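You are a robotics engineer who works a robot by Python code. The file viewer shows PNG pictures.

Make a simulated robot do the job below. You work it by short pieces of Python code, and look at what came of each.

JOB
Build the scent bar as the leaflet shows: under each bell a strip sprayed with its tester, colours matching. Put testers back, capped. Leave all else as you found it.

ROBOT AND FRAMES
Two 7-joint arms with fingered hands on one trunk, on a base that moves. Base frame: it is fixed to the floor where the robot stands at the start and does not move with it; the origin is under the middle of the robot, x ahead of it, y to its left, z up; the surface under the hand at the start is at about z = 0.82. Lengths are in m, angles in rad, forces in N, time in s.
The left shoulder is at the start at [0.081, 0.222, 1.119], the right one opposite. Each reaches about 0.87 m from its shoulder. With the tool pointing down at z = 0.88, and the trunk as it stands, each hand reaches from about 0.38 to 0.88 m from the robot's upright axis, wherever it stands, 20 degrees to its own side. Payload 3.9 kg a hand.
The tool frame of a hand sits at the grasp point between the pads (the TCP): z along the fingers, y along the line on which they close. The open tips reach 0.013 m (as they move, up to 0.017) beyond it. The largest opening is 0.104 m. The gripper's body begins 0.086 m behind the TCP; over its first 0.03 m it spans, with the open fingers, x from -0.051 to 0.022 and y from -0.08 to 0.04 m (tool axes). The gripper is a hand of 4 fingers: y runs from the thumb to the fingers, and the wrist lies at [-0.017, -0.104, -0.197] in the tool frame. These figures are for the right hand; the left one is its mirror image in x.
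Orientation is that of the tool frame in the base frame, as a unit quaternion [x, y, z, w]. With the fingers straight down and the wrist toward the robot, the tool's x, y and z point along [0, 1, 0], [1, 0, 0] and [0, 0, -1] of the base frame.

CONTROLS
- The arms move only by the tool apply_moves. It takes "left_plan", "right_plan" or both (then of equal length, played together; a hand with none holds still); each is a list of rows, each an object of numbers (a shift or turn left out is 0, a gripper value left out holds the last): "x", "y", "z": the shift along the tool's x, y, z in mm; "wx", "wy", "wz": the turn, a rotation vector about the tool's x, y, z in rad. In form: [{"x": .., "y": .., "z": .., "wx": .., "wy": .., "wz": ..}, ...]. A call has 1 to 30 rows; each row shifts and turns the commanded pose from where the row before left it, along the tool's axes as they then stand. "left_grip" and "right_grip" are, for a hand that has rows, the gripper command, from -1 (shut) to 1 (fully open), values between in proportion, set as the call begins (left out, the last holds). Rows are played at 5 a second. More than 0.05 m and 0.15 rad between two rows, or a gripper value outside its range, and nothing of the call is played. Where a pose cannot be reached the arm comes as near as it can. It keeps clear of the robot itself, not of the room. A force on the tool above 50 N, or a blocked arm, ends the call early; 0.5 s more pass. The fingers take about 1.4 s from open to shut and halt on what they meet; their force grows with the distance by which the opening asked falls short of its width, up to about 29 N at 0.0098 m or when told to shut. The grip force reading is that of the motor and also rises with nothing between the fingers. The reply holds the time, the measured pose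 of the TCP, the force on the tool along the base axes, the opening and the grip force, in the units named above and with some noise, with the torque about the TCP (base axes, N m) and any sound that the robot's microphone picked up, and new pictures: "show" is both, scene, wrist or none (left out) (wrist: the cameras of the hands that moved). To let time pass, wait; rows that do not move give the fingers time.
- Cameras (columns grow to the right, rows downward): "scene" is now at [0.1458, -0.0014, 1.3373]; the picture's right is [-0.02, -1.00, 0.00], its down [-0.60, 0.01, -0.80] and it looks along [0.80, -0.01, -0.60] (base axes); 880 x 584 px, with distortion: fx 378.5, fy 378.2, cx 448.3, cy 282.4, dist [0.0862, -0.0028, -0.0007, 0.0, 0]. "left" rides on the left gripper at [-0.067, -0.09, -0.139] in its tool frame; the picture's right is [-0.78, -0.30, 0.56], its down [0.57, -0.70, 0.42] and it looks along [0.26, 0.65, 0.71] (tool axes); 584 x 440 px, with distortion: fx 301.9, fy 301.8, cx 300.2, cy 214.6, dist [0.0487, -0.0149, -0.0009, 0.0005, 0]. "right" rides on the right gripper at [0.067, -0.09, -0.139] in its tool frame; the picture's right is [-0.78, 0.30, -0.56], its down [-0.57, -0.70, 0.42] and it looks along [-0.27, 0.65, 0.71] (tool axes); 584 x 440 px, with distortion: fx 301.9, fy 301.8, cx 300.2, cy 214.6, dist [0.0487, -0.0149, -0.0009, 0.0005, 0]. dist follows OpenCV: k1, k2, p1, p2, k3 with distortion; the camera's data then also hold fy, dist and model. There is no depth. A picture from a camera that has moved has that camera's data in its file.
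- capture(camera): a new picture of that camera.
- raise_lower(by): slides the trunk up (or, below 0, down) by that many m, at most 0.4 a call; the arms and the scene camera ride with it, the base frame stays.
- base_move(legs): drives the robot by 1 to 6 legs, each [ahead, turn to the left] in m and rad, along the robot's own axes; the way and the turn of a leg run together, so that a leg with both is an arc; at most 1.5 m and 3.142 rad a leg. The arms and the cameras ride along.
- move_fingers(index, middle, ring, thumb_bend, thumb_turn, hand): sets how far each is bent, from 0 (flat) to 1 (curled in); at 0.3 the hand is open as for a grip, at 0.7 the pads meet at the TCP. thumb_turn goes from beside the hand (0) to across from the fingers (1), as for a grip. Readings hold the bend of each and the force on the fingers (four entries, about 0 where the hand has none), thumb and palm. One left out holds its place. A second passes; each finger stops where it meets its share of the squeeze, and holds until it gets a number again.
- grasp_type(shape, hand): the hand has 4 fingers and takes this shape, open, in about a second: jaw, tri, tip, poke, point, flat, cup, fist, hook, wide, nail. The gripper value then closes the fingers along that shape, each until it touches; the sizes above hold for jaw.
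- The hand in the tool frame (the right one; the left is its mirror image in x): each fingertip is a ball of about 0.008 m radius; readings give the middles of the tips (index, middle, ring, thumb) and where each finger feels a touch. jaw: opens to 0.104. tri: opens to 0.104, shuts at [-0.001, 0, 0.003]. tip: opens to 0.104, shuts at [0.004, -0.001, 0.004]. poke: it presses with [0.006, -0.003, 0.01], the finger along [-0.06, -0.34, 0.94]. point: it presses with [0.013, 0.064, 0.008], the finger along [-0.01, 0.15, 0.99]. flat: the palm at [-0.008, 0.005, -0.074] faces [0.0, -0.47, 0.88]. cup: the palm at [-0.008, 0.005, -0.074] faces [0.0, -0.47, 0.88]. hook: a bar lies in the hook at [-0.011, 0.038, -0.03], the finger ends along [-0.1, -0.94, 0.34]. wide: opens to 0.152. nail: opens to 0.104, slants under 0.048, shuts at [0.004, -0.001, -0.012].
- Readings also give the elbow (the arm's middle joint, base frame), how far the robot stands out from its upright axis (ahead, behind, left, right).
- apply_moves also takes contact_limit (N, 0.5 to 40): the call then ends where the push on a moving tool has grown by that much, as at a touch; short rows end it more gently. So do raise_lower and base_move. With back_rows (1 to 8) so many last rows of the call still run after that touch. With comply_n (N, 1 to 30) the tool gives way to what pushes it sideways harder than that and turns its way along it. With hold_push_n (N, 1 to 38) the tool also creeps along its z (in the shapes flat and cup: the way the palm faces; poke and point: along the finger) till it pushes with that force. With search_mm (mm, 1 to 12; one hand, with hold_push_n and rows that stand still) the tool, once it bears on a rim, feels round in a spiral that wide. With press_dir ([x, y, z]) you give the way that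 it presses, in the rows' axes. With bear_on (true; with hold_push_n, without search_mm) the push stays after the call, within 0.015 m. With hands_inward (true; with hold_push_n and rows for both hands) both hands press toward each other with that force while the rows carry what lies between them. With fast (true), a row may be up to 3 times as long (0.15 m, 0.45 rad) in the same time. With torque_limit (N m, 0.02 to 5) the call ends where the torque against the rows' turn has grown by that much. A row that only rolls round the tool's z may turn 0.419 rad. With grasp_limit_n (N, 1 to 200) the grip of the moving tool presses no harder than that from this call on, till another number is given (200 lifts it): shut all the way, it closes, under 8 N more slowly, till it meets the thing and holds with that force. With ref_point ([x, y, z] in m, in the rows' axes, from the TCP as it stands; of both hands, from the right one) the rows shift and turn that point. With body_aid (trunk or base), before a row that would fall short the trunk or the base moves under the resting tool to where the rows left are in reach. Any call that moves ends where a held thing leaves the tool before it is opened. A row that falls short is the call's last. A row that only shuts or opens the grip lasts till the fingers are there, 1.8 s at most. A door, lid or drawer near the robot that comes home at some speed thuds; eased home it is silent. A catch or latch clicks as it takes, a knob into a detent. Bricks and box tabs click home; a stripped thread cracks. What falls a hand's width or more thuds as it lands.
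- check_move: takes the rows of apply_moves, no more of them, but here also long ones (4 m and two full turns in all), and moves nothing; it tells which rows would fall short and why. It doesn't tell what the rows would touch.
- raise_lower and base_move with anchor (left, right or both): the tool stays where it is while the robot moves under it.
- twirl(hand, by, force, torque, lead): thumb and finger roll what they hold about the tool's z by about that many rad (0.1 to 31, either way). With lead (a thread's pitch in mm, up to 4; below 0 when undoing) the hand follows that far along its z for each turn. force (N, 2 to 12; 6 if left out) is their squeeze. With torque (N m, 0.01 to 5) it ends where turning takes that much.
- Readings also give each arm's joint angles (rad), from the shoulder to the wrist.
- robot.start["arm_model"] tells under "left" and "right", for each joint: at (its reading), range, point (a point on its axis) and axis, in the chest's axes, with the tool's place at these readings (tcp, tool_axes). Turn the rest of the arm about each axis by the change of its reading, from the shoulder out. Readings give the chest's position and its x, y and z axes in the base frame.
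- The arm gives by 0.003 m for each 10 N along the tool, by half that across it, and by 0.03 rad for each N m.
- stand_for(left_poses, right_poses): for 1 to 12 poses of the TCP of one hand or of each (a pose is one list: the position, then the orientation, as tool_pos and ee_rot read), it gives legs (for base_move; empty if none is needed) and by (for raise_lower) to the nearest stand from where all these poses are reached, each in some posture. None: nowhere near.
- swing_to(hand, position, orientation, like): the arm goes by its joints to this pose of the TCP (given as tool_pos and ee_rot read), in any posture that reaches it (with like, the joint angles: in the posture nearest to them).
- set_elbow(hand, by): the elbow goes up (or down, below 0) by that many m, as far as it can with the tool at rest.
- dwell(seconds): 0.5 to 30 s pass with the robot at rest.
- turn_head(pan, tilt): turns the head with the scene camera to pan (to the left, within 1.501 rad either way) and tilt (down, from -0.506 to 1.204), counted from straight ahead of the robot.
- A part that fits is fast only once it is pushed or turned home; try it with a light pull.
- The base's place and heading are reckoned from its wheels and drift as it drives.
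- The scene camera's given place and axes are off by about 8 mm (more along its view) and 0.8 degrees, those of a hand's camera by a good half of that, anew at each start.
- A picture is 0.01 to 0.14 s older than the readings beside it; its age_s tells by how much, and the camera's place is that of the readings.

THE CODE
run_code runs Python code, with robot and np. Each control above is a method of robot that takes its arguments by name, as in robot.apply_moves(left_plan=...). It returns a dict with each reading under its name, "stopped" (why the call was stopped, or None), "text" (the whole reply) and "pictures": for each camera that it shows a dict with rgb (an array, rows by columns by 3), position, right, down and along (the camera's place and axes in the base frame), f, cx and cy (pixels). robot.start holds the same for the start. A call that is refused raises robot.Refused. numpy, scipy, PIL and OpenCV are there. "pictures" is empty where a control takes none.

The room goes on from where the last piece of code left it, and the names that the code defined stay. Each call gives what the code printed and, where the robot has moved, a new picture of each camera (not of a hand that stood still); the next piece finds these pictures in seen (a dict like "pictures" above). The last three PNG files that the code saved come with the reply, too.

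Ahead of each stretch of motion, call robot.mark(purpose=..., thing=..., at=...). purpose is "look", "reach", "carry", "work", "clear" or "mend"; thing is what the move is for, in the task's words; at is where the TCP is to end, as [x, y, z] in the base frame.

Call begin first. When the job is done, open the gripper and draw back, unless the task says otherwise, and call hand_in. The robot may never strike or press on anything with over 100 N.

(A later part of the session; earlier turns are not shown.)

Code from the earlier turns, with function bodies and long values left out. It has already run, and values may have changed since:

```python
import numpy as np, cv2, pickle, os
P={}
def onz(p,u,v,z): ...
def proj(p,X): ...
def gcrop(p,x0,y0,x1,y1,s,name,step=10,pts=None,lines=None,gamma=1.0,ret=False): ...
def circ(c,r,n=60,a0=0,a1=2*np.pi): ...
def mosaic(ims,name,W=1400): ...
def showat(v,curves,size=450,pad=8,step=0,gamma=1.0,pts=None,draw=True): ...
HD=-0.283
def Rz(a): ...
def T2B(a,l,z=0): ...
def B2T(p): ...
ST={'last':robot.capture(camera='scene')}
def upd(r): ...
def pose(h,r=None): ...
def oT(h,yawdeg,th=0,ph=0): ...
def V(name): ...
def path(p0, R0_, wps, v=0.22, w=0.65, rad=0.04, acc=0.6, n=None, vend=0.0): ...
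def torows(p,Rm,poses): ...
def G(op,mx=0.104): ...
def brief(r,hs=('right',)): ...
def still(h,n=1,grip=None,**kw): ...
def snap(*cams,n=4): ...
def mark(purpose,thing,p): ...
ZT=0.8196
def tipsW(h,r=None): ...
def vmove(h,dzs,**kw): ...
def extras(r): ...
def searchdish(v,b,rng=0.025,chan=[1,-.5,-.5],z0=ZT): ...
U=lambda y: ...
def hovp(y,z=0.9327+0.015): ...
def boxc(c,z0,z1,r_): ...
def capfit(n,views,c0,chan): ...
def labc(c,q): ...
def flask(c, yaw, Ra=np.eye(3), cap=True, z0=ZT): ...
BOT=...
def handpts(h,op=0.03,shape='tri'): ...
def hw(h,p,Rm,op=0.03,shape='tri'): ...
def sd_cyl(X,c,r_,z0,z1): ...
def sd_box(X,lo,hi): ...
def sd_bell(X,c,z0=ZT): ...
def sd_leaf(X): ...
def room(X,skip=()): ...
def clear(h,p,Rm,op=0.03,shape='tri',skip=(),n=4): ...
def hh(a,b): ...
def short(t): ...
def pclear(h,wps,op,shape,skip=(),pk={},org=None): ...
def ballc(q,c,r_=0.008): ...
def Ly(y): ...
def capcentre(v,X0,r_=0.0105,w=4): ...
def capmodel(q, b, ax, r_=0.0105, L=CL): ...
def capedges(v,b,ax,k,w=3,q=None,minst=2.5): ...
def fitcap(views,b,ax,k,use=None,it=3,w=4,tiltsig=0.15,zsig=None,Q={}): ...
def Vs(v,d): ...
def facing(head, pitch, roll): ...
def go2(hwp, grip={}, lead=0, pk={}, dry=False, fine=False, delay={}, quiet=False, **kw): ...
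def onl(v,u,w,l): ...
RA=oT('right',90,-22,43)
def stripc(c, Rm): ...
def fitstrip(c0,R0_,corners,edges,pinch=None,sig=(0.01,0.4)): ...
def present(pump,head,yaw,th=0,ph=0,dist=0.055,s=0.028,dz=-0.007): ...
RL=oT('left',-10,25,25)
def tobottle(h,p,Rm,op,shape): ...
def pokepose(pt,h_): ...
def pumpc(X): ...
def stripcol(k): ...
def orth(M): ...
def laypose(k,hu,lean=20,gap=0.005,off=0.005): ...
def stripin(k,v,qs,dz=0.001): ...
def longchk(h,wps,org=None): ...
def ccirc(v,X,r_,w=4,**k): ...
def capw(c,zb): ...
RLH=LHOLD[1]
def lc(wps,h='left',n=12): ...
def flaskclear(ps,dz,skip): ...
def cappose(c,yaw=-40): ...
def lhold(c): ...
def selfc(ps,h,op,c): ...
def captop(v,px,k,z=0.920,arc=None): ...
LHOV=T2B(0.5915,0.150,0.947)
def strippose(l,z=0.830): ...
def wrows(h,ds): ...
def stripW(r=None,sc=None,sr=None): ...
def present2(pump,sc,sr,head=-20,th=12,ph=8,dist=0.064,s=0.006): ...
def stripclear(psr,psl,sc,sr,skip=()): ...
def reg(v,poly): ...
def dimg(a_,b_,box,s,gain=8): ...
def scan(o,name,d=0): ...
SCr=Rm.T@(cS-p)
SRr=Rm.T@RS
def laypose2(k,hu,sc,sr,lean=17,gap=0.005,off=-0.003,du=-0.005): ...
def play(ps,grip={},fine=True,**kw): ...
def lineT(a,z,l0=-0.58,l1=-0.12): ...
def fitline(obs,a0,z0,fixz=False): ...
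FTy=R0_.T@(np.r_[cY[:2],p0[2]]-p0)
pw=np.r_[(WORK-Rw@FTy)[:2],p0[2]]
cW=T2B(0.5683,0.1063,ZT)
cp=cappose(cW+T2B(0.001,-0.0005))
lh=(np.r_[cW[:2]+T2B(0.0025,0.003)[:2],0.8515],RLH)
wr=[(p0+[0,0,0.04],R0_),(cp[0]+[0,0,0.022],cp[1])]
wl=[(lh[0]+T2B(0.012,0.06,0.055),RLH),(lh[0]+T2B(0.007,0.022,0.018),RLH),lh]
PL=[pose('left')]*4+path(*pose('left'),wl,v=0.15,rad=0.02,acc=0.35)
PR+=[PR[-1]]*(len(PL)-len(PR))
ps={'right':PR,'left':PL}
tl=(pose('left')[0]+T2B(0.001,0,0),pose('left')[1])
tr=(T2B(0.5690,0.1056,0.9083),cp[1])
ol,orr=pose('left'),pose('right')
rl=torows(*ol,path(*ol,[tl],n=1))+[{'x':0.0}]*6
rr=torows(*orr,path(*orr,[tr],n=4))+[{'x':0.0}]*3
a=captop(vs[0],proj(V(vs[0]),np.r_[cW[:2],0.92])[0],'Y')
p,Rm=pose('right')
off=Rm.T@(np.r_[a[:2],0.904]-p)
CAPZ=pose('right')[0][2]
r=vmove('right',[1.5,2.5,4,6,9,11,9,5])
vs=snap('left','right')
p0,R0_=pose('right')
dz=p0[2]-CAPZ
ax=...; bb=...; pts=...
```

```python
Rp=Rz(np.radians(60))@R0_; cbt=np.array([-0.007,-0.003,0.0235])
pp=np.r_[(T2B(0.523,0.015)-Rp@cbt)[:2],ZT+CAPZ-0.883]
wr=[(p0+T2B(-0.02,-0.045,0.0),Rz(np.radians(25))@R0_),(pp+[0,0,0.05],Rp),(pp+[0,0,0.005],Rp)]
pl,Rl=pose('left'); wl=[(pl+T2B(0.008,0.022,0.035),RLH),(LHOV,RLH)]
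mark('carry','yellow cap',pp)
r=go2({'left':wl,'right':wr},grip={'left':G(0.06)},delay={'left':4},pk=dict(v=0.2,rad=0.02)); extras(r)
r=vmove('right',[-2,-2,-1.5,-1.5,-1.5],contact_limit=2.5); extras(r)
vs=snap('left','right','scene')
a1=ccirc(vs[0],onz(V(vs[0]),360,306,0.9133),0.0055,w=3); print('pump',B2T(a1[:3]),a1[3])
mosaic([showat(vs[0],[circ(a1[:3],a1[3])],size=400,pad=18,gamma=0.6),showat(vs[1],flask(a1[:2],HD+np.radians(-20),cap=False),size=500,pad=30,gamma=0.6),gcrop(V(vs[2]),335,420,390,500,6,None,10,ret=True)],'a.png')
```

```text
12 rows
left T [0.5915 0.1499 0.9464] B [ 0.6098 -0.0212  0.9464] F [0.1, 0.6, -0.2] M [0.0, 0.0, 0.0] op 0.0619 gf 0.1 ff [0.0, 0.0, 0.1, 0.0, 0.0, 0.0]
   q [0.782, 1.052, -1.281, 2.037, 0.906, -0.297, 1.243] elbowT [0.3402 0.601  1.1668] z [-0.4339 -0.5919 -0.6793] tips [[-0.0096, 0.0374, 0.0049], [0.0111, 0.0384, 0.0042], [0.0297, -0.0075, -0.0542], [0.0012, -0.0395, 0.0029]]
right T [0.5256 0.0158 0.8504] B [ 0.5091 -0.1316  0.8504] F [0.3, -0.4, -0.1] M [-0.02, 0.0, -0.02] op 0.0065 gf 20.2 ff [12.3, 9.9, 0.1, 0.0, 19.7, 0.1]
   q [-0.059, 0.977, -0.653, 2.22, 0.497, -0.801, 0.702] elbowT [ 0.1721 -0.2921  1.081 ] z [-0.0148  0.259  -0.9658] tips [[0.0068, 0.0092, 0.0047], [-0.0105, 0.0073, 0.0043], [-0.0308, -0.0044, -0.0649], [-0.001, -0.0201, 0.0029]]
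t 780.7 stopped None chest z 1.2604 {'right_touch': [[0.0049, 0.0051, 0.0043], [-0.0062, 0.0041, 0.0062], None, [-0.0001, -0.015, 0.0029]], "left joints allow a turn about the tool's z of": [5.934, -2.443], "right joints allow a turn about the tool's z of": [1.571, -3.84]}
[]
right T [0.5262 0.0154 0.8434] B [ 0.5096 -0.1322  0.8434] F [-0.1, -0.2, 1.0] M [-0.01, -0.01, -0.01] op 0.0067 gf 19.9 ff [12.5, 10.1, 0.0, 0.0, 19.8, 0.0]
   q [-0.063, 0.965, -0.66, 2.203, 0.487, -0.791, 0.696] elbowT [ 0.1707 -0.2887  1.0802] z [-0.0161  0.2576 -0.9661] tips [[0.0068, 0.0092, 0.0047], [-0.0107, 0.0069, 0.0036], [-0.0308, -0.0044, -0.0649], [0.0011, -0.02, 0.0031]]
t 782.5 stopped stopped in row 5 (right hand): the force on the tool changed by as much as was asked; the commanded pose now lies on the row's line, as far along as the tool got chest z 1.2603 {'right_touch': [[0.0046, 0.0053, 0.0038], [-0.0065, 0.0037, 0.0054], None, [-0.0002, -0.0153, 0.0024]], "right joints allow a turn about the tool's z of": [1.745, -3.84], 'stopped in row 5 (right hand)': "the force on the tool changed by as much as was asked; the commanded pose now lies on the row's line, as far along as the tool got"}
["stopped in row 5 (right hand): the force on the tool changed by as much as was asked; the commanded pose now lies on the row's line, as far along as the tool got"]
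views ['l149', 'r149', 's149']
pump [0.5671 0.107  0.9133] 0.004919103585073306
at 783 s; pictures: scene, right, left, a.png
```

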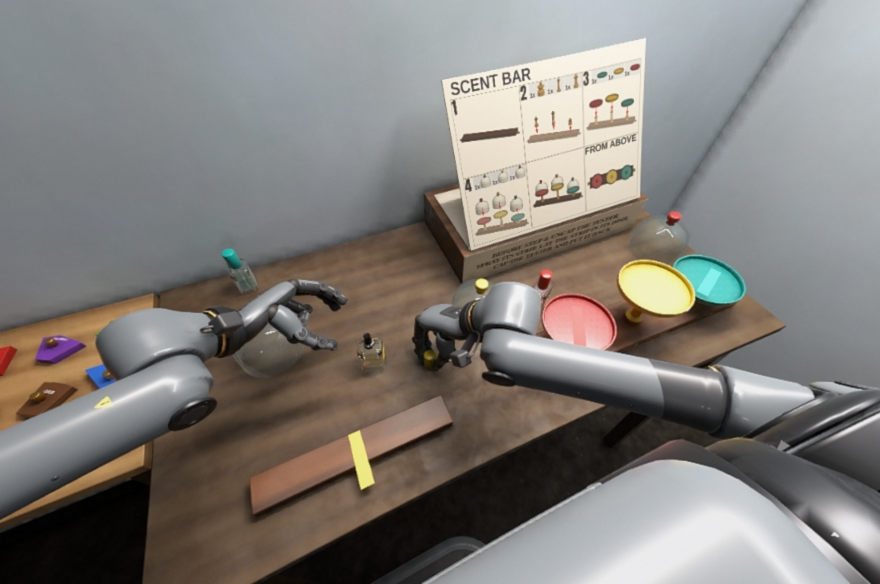

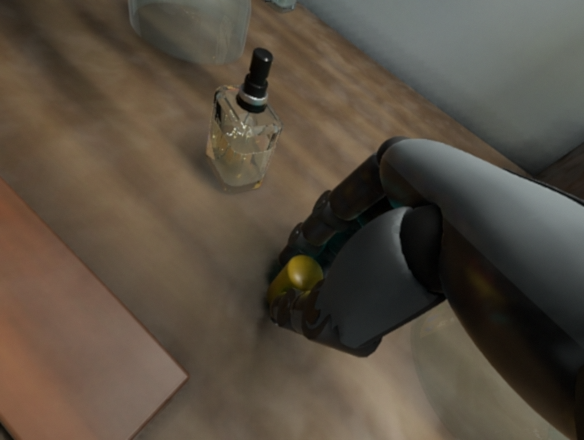

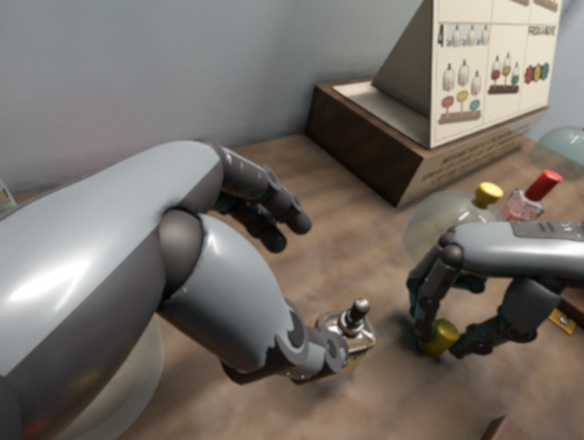

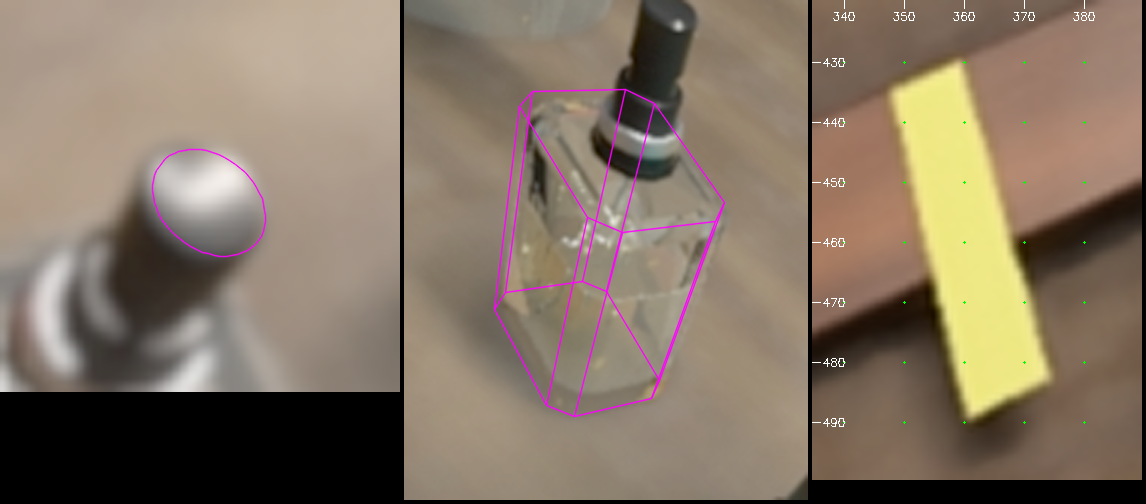

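```python
PUMP=T2B(0.5675,0.1068,0.9133)
for q in ((374.5,483),(360.7,489.7),(347.7,435),(360,429.5)): print(B2T(onz(V('s149'),*q,0.8405)))
p0,R0_=pose('right'); ps_=strippose(0.1712)
w=[(p0+[0,0,0.06],R0_),(T2B(0.47,0.05,0.935),oT('right',45,0,15)),(ps_+T2B(0,-0.012,0.085),RA)]
print(pclear('right',w,0.046,'tri'),clear('right',*w[-1],0.104,'tip'))
mark('reach','yellow strip',ps_)
r=go2({'right':w},grip={'right':G(0.046)},lead=2,fine=True,pk=dict(rad=0.025)); extras(r)
r=upd(robot.grasp_type(shape='tip',hand='right'))
mark('reach','yellow tester pump',PUMP)
r=upd(robot.grasp_type(shape='poke',hand='left')); brief(r,['right','left'])
vs=snap('right','scene')
mosaic([gcrop(V(vs[0]),135,310,255,412,6,None,10,ret=True)],'a.png')
```

```text
[0.3715 0.1607 0.8405]
[0.3716 0.1809 0.8405]
[0.4525 0.18   0.8405]
[0.4527 0.1605 0.8405]
[('table', 12), ('bellY', 38), ('rack', 39), ('botY', 40)] [('rack', 41), ('table', 62), ('dishR', 122), ('botY', 147)]
16 rows
right T [0.3831 0.1507 0.9313] B [0.4099 0.0377 0.9313] F [0.3, 0.3, -0.9] M [-0.01, -0.01, -0.01] op 0.0462 gf 0.1 ff [0.0, 0.0, 0.0, 0.1, 0.0, 0.0]
   q [-0.257, 1.103, -0.923, 2.271, -0.307, 0.307, 0.344] elbowT [ 0.1213 -0.3086  1.1134] z [ 0.5348  0.507  -0.6759] tips [[0.0099, 0.0314, 0.0041], [-0.0107, 0.0306, 0.0042], [-0.0301, -0.0063, -0.0538], [-0.0001, -0.0323, 0.0026]]
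t 787.2 stopped None chest z 1.2613 {"right joints allow a turn about the tool's z of": [1.222, -3.316]}
[]
right T [0.3834 0.1517 0.9332] B [0.4105 0.0386 0.9332] F [0.4, -0.1, -0.2] M [0.01, -0.03, -0.04] op 0.0923 gf 0.0 ff [0.0, 0.0, 0.1, 0.0, 0.0, 0.0]
   q [-0.255, 1.105, -0.923, 2.274, -0.307, 0.305, 0.347] elbowT [ 0.1213 -0.3086  1.1134] z [ 0.5373  0.5051 -0.6754] tips [[0.0125, 0.0575, 0.0032], [-0.0114, -0.0034, -0.0463], [-0.0301, -0.0063, -0.0538], [-0.0003, -0.0596, 0.0014]]
left T [0.5915 0.1501 0.9463] B [ 0.6099 -0.021   0.9463] F [-0.1, 0.4, -0.1] M [0.01, 0.01, 0.02] op 0.0 gf 0.1 ff [0.0, 0.0, 0.0, 0.1, 0.0, 0.0]
   q [0.782, 1.051, -1.281, 2.033, 0.904, -0.295, 1.241] elbowT [0.3406 0.6014 1.1695] z [-0.4325 -0.5909 -0.681 ] tips [[-0.0079, 0.0133, 0.0068], [0.0104, -0.0026, -0.0406], [0.031, -0.0065, -0.0508], [-0.0273, 0.0239, -0.0129]]
t 789.8 stopped None chest z 1.2613 {}
views ['r150', 's150']
at 792 s; pictures: scene, right, left, a.png
```

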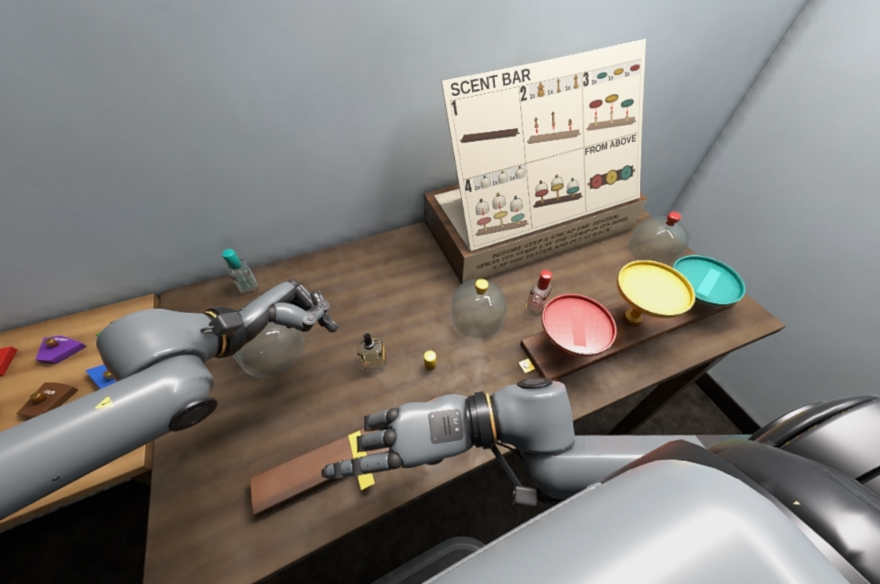

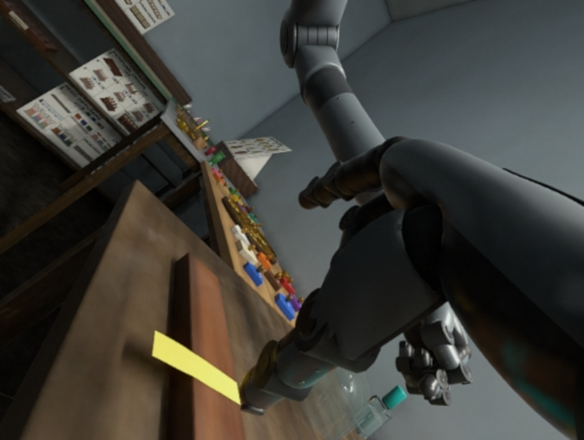

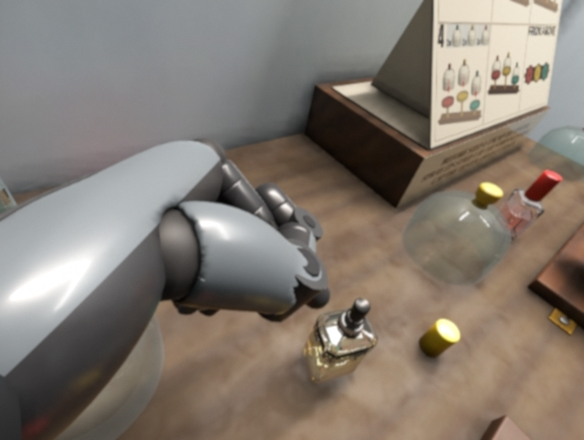

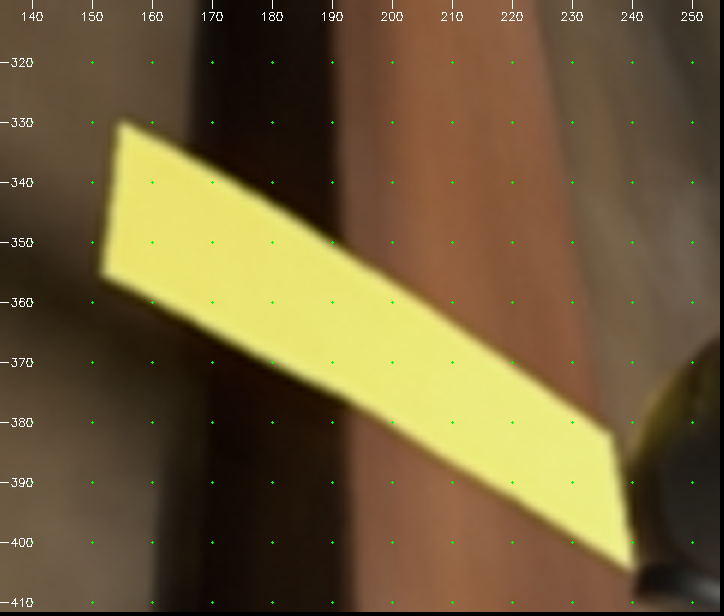

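```python
for q in ((154.5,329.5),(151.3,355.3),(240.3,405),(236.7,382)): print(B2T(onz(V('r150'),*q,0.8405)))
mark('reach','yellow strip',ps_+T2B(0,0.0125,-0.001))
r=go2({'right':[(ps_+T2B(0,-0.004,0.03),RA),(ps_,RA)]},grip={'right':G(0.024)},lead=1,fine=True,pk=dict(v=0.08,acc=0.2,rad=0.02)); extras(r)
print([B2T(t) for t in tipsW('right')]); print('left tips',r['left_fingertips'],r['left_finger forces'],[ (k,v) for k,v in r.items() if 'bend' in k])
vs=snap('right','left')
mosaic([gcrop(V(vs[0]),180,180,380,360,3.5,None,20,ret=True,gamma=0.6),gcrop(V(vs[1]),140,130,380,360,2.7,None,0,ret=True,gamma=0.8)],'a.png')
```

```text
[0.3723 0.1783 0.8405]
[0.3721 0.1581 0.8405]
[0.454  0.1609 0.8405]
[0.4545 0.1796 0.8405]
10 rows
right T [0.3861 0.1612 0.8454] B [0.4158 0.047  0.8454] F [-0.2, -0.4, 1.6] M [-0.03, 0.02, 0.01] op 0.0249 gf 0.1 ff [0.0, 0.1, 0.0, 0.1, 1.5, 0.0]
   q [-0.222, 0.902, -0.99, 1.97, -0.337, 0.428, 0.265] elbowT [ 0.1217 -0.2721  1.0679] z [ 0.5378  0.5053 -0.6749] tips [[0.008, 0.019, 0.0039], [-0.0114, -0.0033, -0.0459], [-0.0301, -0.0063, -0.0538], [-0.0003, -0.0208, 0.0039]]
t 795.9 stopped None chest z 1.2602 {'right_touch': [None, None, None, [0.0033, -0.024, 0.013]], "right joints allow a turn about the tool's z of": [1.396, -4.538]}
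[]
[array([0.3802, 0.1796, 0.8536]), array([0.3795, 0.1267, 0.8772]), array([0.3938, 0.1147, 0.8856]), array([0.3879, 0.1485, 0.8286])]
left tips [[-0.0068, -0.0142, -0.0033], [0.0109, -0.0031, -0.046], [0.0298, -0.0073, -0.0534], [-0.0183, 0.0198, -0.0449]] [0.0, 0.2, 0.0, 0.0, 0.1, 0.1] [('left_bend', [0.75, 0.93, 0.95, 1.0, 0.81]), ('right_bend', [0.62, 0.93, 0.95, 0.61, 1.0])]
views ['r151', 'l151']
at 796 s; pictures: scene, right, a.png
```

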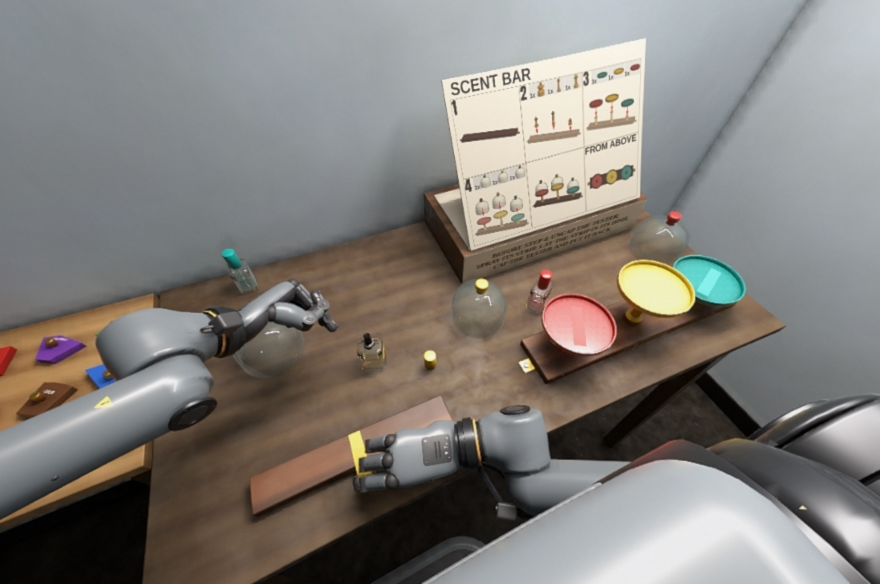

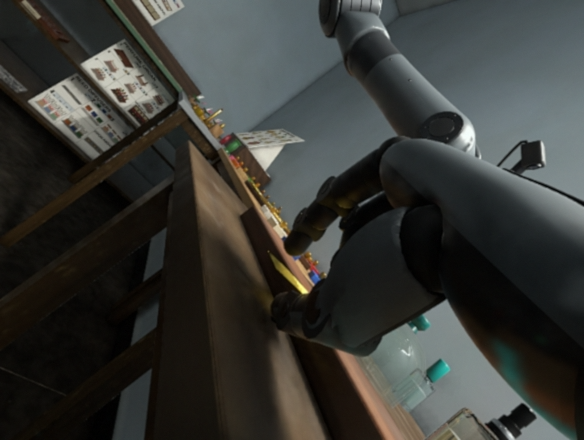

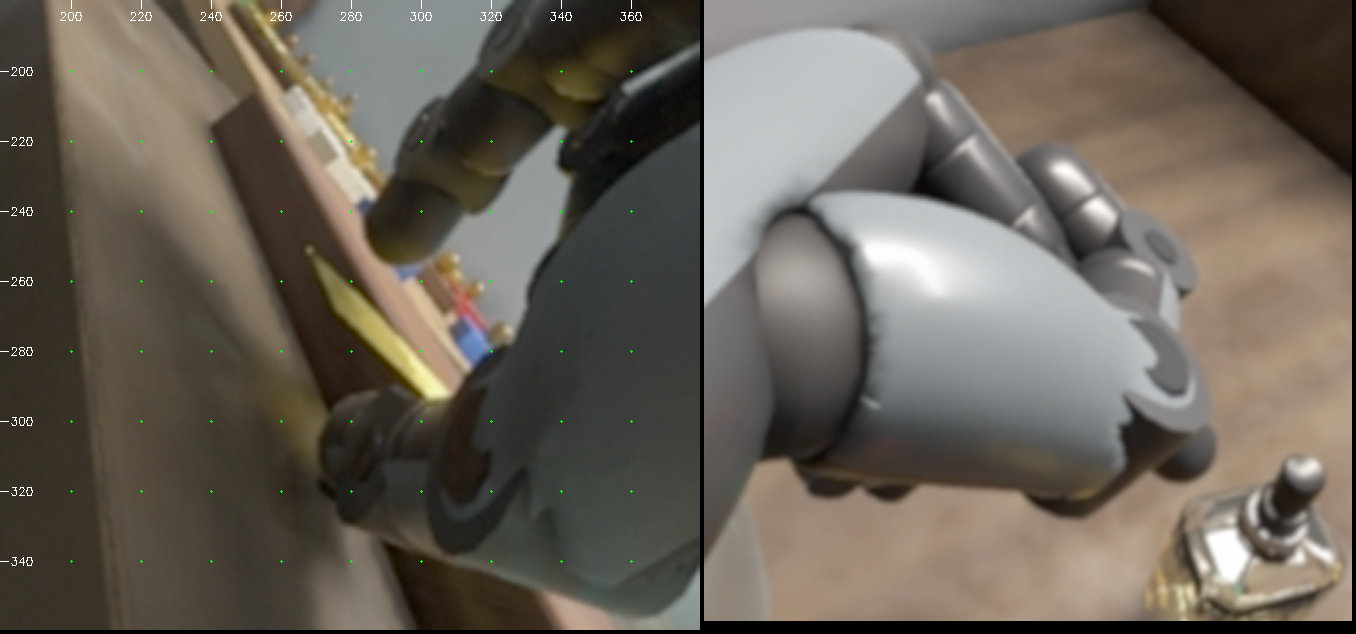

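```python
r=upd(robot.apply_moves(right_plan=wrows('right',[T2B(-0.001,0.002,0.0008),T2B(-0.0005,0.004,0),T2B(0,0.004,0),T2B(0,0.0022,0)]))); print([B2T(t) for t in tipsW('right')],r['right_ft_force'])
v1=snap('right')[0]
r=upd(robot.apply_moves(right_plan=wrows('right',[[0,0,0],[0,0,0.001],[0,0,0.0015],[0,0,0.001],[0,0,0.001],[0,0,0],[0,0,0],[0,0,0]]),right_grip=-1,grasp_limit_n=6)); brief(r); extras(r); print([B2T(t) for t in tipsW('right')])
vs=snap('right','scene')
mosaic([gcrop(V(v),200,200,380,350,3.6,None,20,ret=True,gamma=0.6) for v in (v1,vs[0])],'a.png')
for k in ('s123','s125','s128'): print(P[k]['state']['left_bend'],P[k]['state']['left_fingertips'])
```

```text
[array([0.3791, 0.1936, 0.8545]), array([0.3785, 0.1407, 0.8782]), array([0.3928, 0.1287, 0.8866]), array([0.3869, 0.1624, 0.8295])] [0.4, -0.1, 1.3]
views ['r152']
right T [0.386  0.1749 0.8506] B [0.4195 0.0602 0.8506] F [0.0, 0.5, -0.9] M [-0.01, 0.0, 0.01] op 0.0 gf 6.3 ff [0.1, 0.0, 0.1, 0.0, 0.0, 0.0]
   q [-0.211, 0.885, -1.011, 1.986, -0.349, 0.387, 0.272] elbowT [ 0.1227 -0.2674  1.0624] z [ 0.5373  0.5051 -0.6754] tips [[0.0068, 0.0049, 0.0047], [-0.011, -0.0024, -0.0575], [-0.0302, -0.0055, -0.0626], [-0.0025, -0.0037, 0.0031]]
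t 800.2 stopped None chest z 1.2601 {'left_mean force': [-0.04, 0.04, -0.03], 'right_mean force': [-0.17, -0.37, 0.17], "right joints allow a turn about the tool's z of": [1.396, -4.538]}
[]
[array([0.3815, 0.1832, 0.8489]), array([0.3746, 0.1339, 0.8908]), array([0.3905, 0.1235, 0.8974]), array([0.3895, 0.1736, 0.8467])]
views ['r153', 's153']
[0.74, 0.93, 0.95, 1.0, 0.85] [[-0.0057, -0.0105, -0.0004], [0.0111, -0.0042, -0.0455], [0.0301, -0.0067, -0.0539], [-0.0175, -0.0027, -0.0349]]
[0.71, 0.93, 0.95, 1.0, 1.0] [[-0.0075, 0.002, 0.0042], [0.0111, -0.0042, -0.0455], [0.0301, -0.0067, -0.0539], [-0.0069, -0.0024, -0.0401]]
[0.72, 0.93, 0.95, 1.0, 1.0] [[-0.0083, -0.0013, 0.0027], [0.0111, -0.0042, -0.0455], [0.0301, -0.0067, -0.0539], [-0.0078, -0.0042, -0.0404]]
at 802 s; pictures: scene, right, a.png
```

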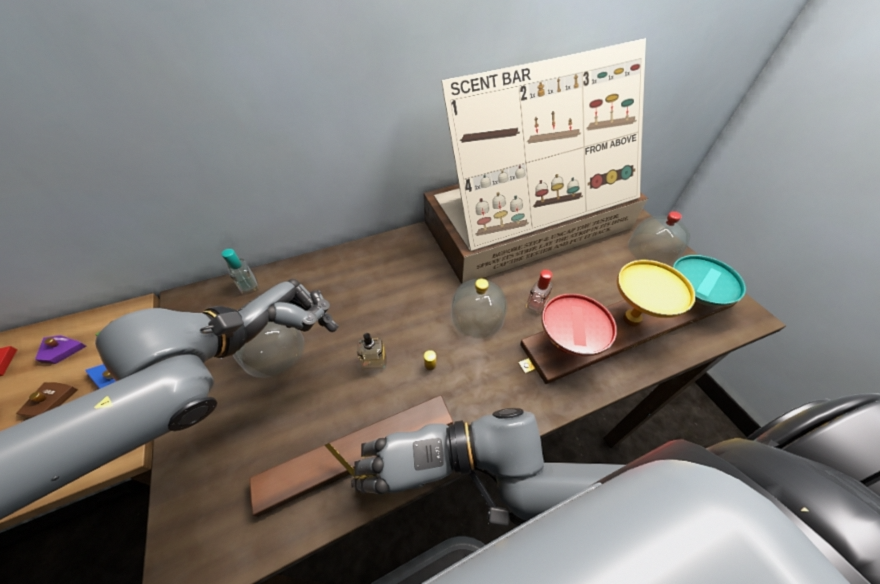

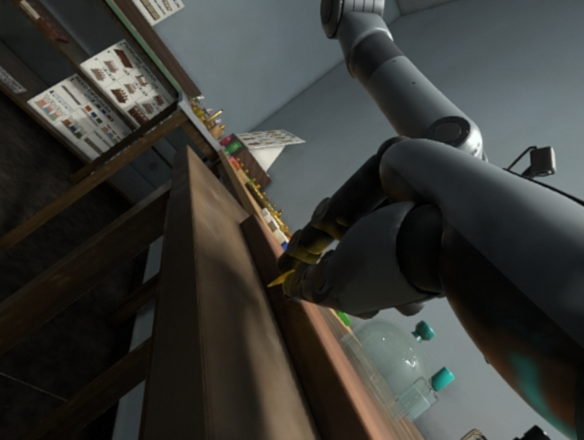

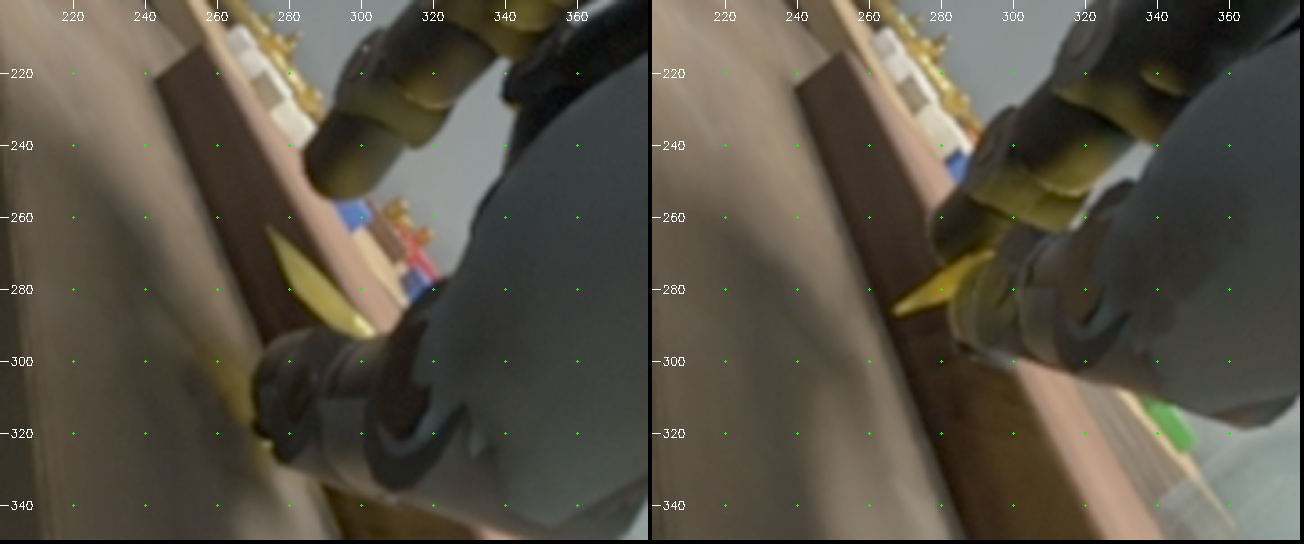

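```python
p0,R0_=pose('right')
mark('carry','yellow strip',T2B(0.616,0.06,0.925))
r=go2({'right':[(p0+[0,0,0.04],R0_),(p0+T2B(0.02,-0.04,0.085),oT('right',95,-12,33))]},grip={'right':-1},grasp_limit_n=9,pk=dict(v=0.12,acc=0.2,rad=0.02)); extras(r)
mark('reach','yellow tester pump',PUMP)
r=upd(robot.move_fingers(index=0.71,thumb_bend=0.4,thumb_turn=1.0,hand='left')); print(r['left_fingertips'],r['left_bend'],r['right_fingertips'])
vs=snap('right','scene','left')
p,Rm=pose('right'); tp=np.array(ST['last']['right_fingertips']); pin=(tp[0]+tp[3])/2
n0=(tp[0]-tp[3]); n0/=np.linalg.norm(n0); u0=np.cross([0,0,1.],n0); u0/=np.linalg.norm(u0); S0=np.c_[u0,np.cross(n0,u0),n0]; print(S0,pin)
C=stripc(*stripW(None,SCr,SRr)); Cc=[np.vstack([C,C[:1]])]
mosaic([showat(v,Cc,size=660,pad=15,gamma=0.6,step=10) for v in vs[:2]]+[showat(v,Cc,size=660,pad=15,gamma=0.6,step=10,draw=False) for v in vs[:2]],'a.png')
```

```text
9 rows
right T [0.4068 0.1363 0.9346] B [0.4287 0.0173 0.9346] F [0.2, 0.5, 0.5] M [0.0, -0.01, 0.01] op 0.0 gf 9.2 ff [0.0, 0.0, 0.0, 0.1, 0.0, 0.0]
   q [0.314, 1.337, -1.234, 2.248, -0.354, 0.321, 0.777] elbowT [ 0.235  -0.3305  1.178 ] z [ 0.3129  0.4786 -0.8204] tips [[0.0073, 0.0042, 0.0037], [-0.0121, -0.0012, -0.0585], [-0.0298, -0.0051, -0.0645], [-0.002, -0.0044, 0.0036]]
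t 805.1 stopped None chest z 1.2601 {"right joints allow a turn about the tool's z of": [1.571, -4.363]}
[]
[[-0.0068, -0.0142, -0.0033], [0.0109, -0.0031, -0.046], [0.0298, -0.0073, -0.0534], [-0.0191, 0.0051, -0.0109]] [0.76, 0.93, 0.95, 0.82, 0.87] [[0.0073, 0.0042, 0.0037], [-0.0121, -0.0012, -0.0585], [-0.0298, -0.0051, -0.0645], [-0.002, -0.0044, 0.0036]]
views ['r154', 's154', 'l154']
[[-0.6789 -0.0058  0.7342]
 [ 0.7342 -0.0054  0.6789]
 [ 0.      1.      0.0079]] [ 0.0027 -0.0001  0.0037]
at 806 s; pictures: scene, right, left, a.png
```

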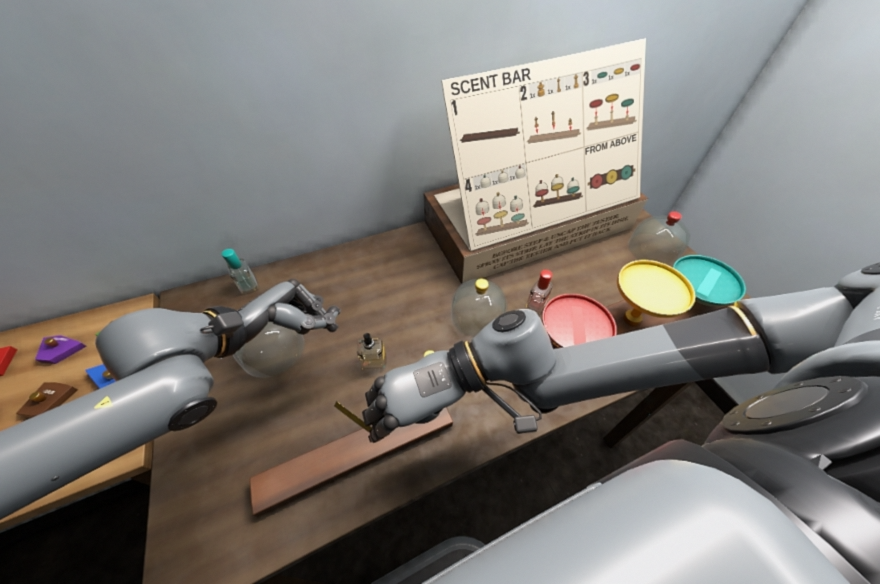

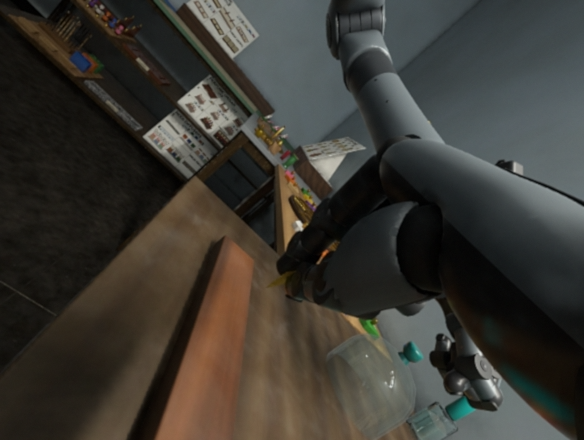

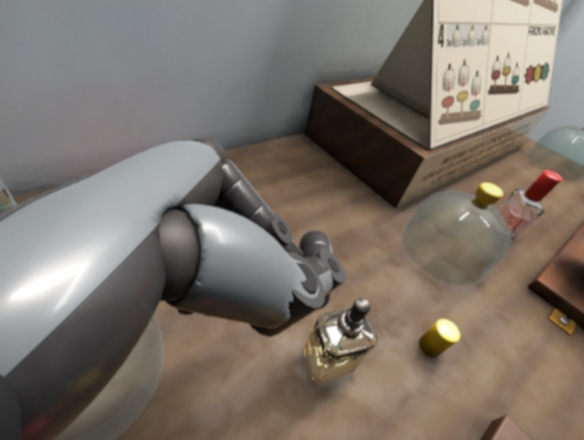

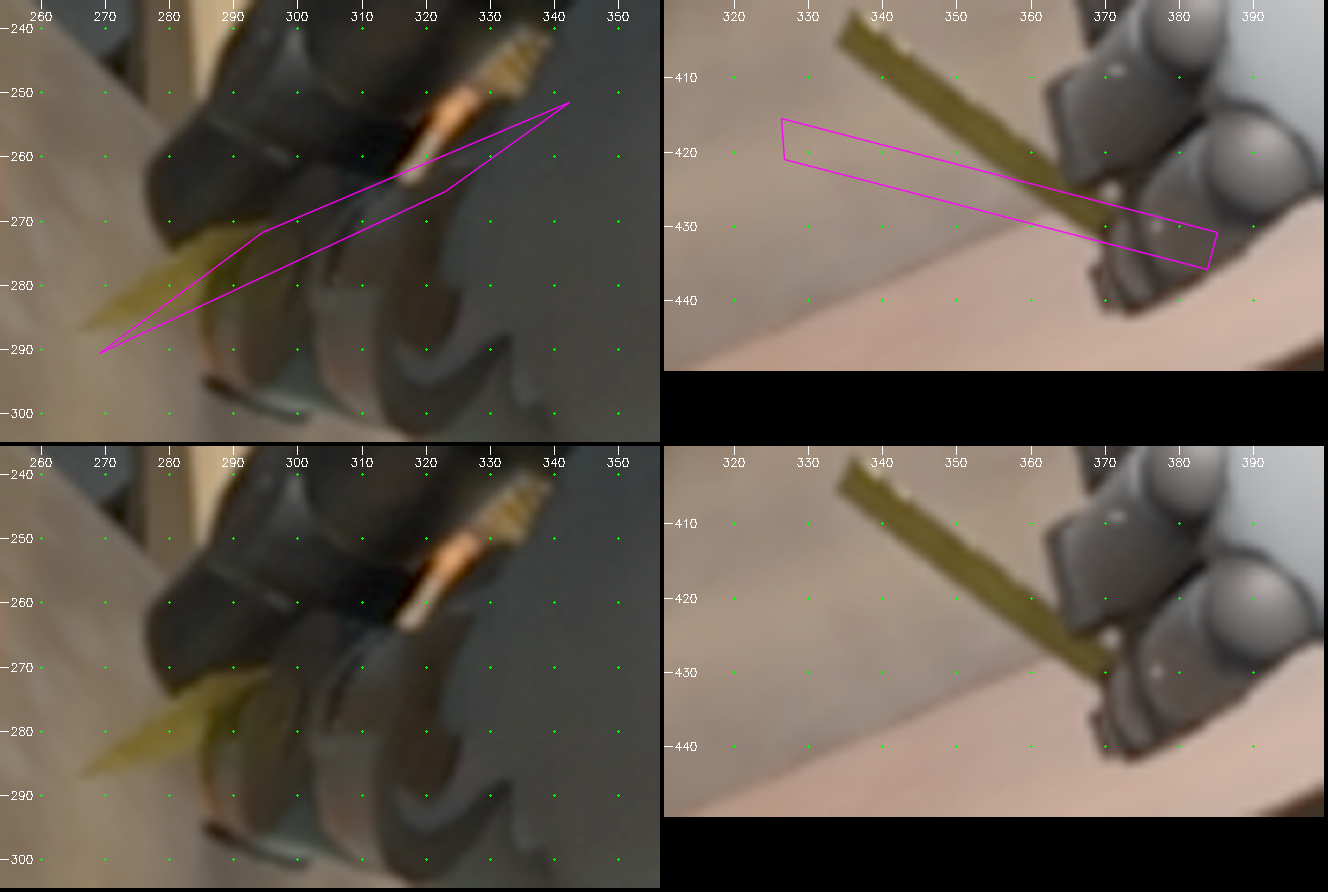

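```python
r=upd(robot.move_fingers(index=0.71,thumb_bend=0.4,thumb_turn=0.6,hand='left')); print(r['left_fingertips'],r['left_bend'])
c0=pin+u0*0.026
cS,RS=fitstrip(p+Rm@c0,Rm@S0,[('s154',1,(336.3,401.2)),('s154',0,(333.8,405.3)),('r154',3,(266,287))],[('s154',(1,2),(363,421.5)),('s154',(0,3),(369,431.5)),('r154',(2,3),(286,272)),('r154',(0,3),(285,281))],pinch=p+Rm@pin)
SCy=Rm.T@(cS-p); SRy=Rm.T@RS; print(SCy,SRy,'pinch in strip',RS.T@(p+Rm@pin-cS))
C=stripc(cS,RS); mosaic([showat(v,[np.vstack([C,C[:1]])],size=600,pad=15,gamma=0.6) for v in ('r154','s154')],'a.png')
```

```text
[[-0.0056, -0.0068, 0.0004], [0.0109, -0.0031, -0.046], [0.0298, -0.0073, -0.0534], [-0.054, -0.0481, -0.0089]] [0.73, 0.93, 0.95, 0.44, 0.61]
res [ 0.4 -0.1 -2.8  0.5  0.  -0.3  1.8 -0.3 -0.8  0.4  2.1  0.5 -0.2  0.1 -0.2  0.1 -0. ]
[-0.0199  0.019   0.0036] [[-0.715  -0.0703  0.6956]
 [ 0.6991 -0.063   0.7123]
 [-0.0063  0.9955  0.0942]] pinch in strip [-0.0294 -0.0004  0.0021]
at 808 s; pictures: scene, left, a.png
```

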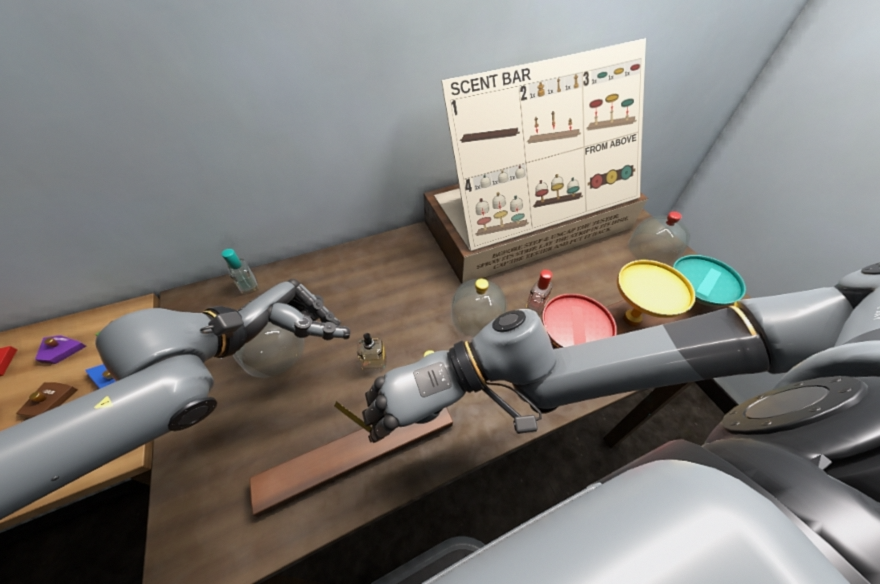

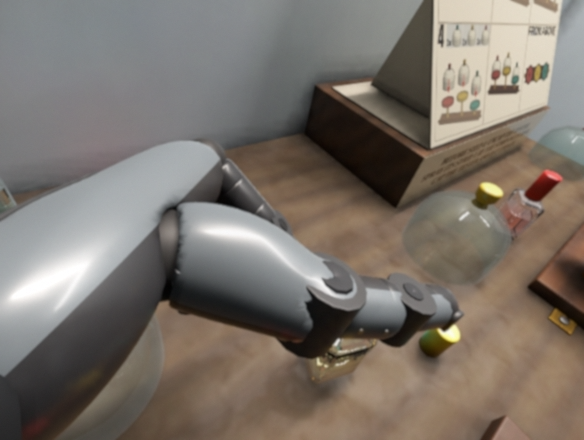

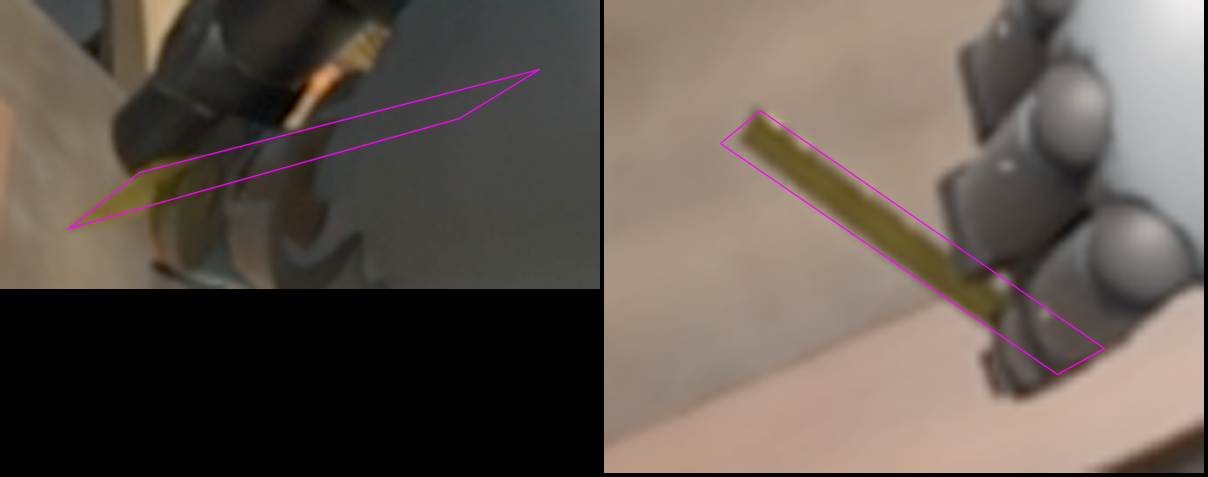

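```python
def lpts(p,Rm):
    S=handpts('left',0.0,'tip'); S=np.delete(S,np.arange(30,41),0)
    T=np.array([[*(np.array([-0.005,-0.028,-0.085])*(1-t)+np.array([-0.056,-0.052,-0.009])*t),0.018*(1-t)+0.009*t] for t in np.linspace(0,1,8)])
    S=np.vstack([S,T]); return (p+S[:,:3]@Rm.T)@Rz(-HD).T,S[:,3]
def hh2(a_,b_):
    X,r1=hw('right',*a_,0.002,'tip'); Y,r2=lpts(*b_); d=np.linalg.norm(X[:,None]-Y[None],axis=2)-r1[:,None]-r2[None]; return round(d.min()*1000),np.unravel_index(d.argmin(),d.shape)
TIPC=np.array([-0.0065,-0.002,0.002]); pk_=pokepose(PUMP,0.007)
for dist,s in ((0.064,0.006),(0.05,0.012),(0.045,0.015),(0.04,0.018)):
    pP,RP=present2(PUMP-[0,0,0.001],SCy,SRy,dist=dist,s=s); print(dist,B2T(pP),hh2((pP,RP),(pk_,RL)),hh2((pP,RP),(pk_-[0,0,0.018],RL)),clear('right',pP,RP,0.002,'tip',n=2))
pP,RP=present2(PUMP-[0,0,0.001],SCy,SRy,dist=0.045,s=0.014); pP=pP+[0,0,0.003]
wr=[(T2B(0.46,0.03,0.96),oT('right',100,2,18)),(T2B(0.56,-0.015,0.965),RP),(pP+T2B(0.006,-0.014,0.02),RP),(pP,RP)]
wl=[(pk_+[0,0,0.018],RL),(pk_,RL)]
ps=go2({'left':wl,'right':wr},dry=True,delay={'left':4},pk=dict(v=0.16,rad=0.03))
print([hh2(a_,b_)[0] for a_,b_ in zip(ps['right'],ps['left'])])
o=[]
for (p_,R_),b_ in zip(ps['right'],ps['left']):
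    g=np.array([[x,y,0] for x in np.linspace(-0.04,0.04,9) for y in (-0.01,0.01)]); X=(p_+(SCy+g@SRy.T)@R_.T)@Rz(-HD).T; Y,r2=lpts(*b_); o.append((round(1000*(np.linalg.norm(X[:,None]-Y[None],axis=2)-r2).min()),round(1000*room(X)['botY'].min())))
print(o,pclear('right',wr,0.002,'tip'))
```

```text
yaw 111.5371417494102
0.064 [0.6152 0.0541 0.9145] (24, (np.int64(4), np.int64(7))) (26, (np.int64(4), np.int64(6))) [('botY', 36), ('leaf', 56)]
yaw 111.5371417494102
0.05 [0.5997 0.0533 0.9148] (18, (np.int64(4), np.int64(7))) (20, (np.int64(14), np.int64(6))) [('botY', 28), ('leaf', 63)]
yaw 111.5371417494102
0.045 [0.5938 0.0523 0.9149] (15, (np.int64(14), np.int64(8))) (17, (np.int64(14), np.int64(6))) [('botY', 27), ('leaf', 65)]
yaw 111.5371417494102
0.04 [0.588  0.0512 0.9151] (12, (np.int64(14), np.int64(8))) (15, (np.int64(14), np.int64(6))) [('botY', 27), ('leaf', 67)]
yaw 111.5371417494102
DRY 12 every row is in reach
[71, 60, 58, 64, 65, 63, 72, 76, 52, 32, 20, 15]
[(73, 122), (58, 103), (49, 87), (51, 75), (52, 63), (50, 51), (62, 48), (56, 49), (39, 40), (36, 38), (35, 35), (31, 29)] [('botY', 28), ('leaf', 58), ('rack', 78), ('bellY', 85)]
at 808 s; pictures: scene
```

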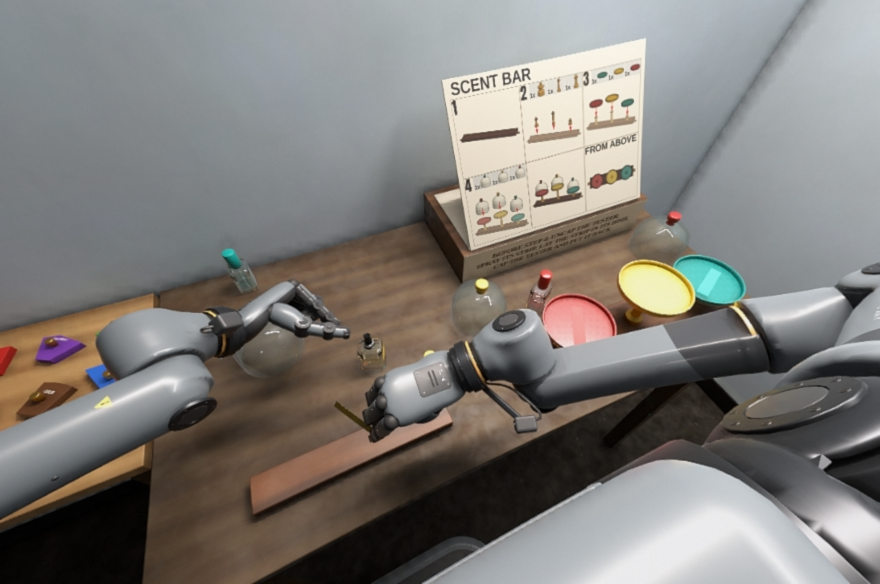

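```python
mark('carry','yellow strip',pP)
r=go2({'left':wl,'right':wr},delay={'left':4},pk=dict(v=0.15,rad=0.03,acc=0.4)); extras(r)
vs=snap('right','scene','left',n=10)
C=stripc(*stripW(None,SCy,SRy)); Cc=[np.vstack([C,C[:1]]),circ(PUMP,0.0055)]
print('tip',B2T(tipsW('left')[0]-PUMP),r['left_fingertips'],r['left_bend'])
mosaic([showat(v,Cc,size=660,pad=20,gamma=0.6,step=10) for v in vs],'a.png')
```

```text
13 rows
left T [0.5708 0.114  0.9281] B [ 0.5799 -0.0499  0.9281] F [-0.2, -0.8, -0.2] M [0.02, 0.05, 0.02] op 0.065 gf 0.1 ff [0.1, 0.1, 0.1, 0.0, 0.0, 0.1]
   q [0.211, 0.621, -1.045, 2.025, -0.436, -0.703, 1.475] elbowT [0.2341 0.5269 1.0203] z [ 0.1566 -0.5462 -0.8229] tips [[-0.0083, 0.0137, 0.0073], [0.0109, -0.0031, -0.046], [0.0298, -0.0073, -0.0534], [-0.0568, -0.0479, -0.0098]]
right T [0.5937 0.0527 0.9172] B [ 0.5848 -0.1152  0.9172] F [-0.1, 0.1, -0.4] M [-0.02, -0.02, 0.0] op 0.0 gf 9.2 ff [0.0, 0.1, 0.0, 0.1, 0.1, 0.0]
   q [1.154, 0.876, -1.56, 1.152, -0.688, 1.302, 1.422] elbowT [ 0.4218 -0.2109  1.2129] z [-0.2189  0.1172 -0.9687] tips [[0.0067, 0.003, 0.0047], [-0.0121, -0.0012, -0.0585], [-0.0298, -0.0051, -0.0645], [-0.0042, -0.0041, 0.0033]]
t 810.6 stopped None chest z 1.2607 {"left joints allow a turn about the tool's z of": [5.934, -1.222], "right joints allow a turn about the tool's z of": [1.222, -4.712]}
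[]
views ['r155', 's155', 'l155']
tip [ 0.0149 -0.0056  0.0177] [[-0.0083, 0.0137, 0.0073], [0.0109, -0.0031, -0.046], [0.0298, -0.0073, -0.0534], [-0.0568, -0.0479, -0.0098]] [0.6, 0.93, 0.95, 0.38, 0.59]
at 811 s; pictures: scene, right, left, a.png
```

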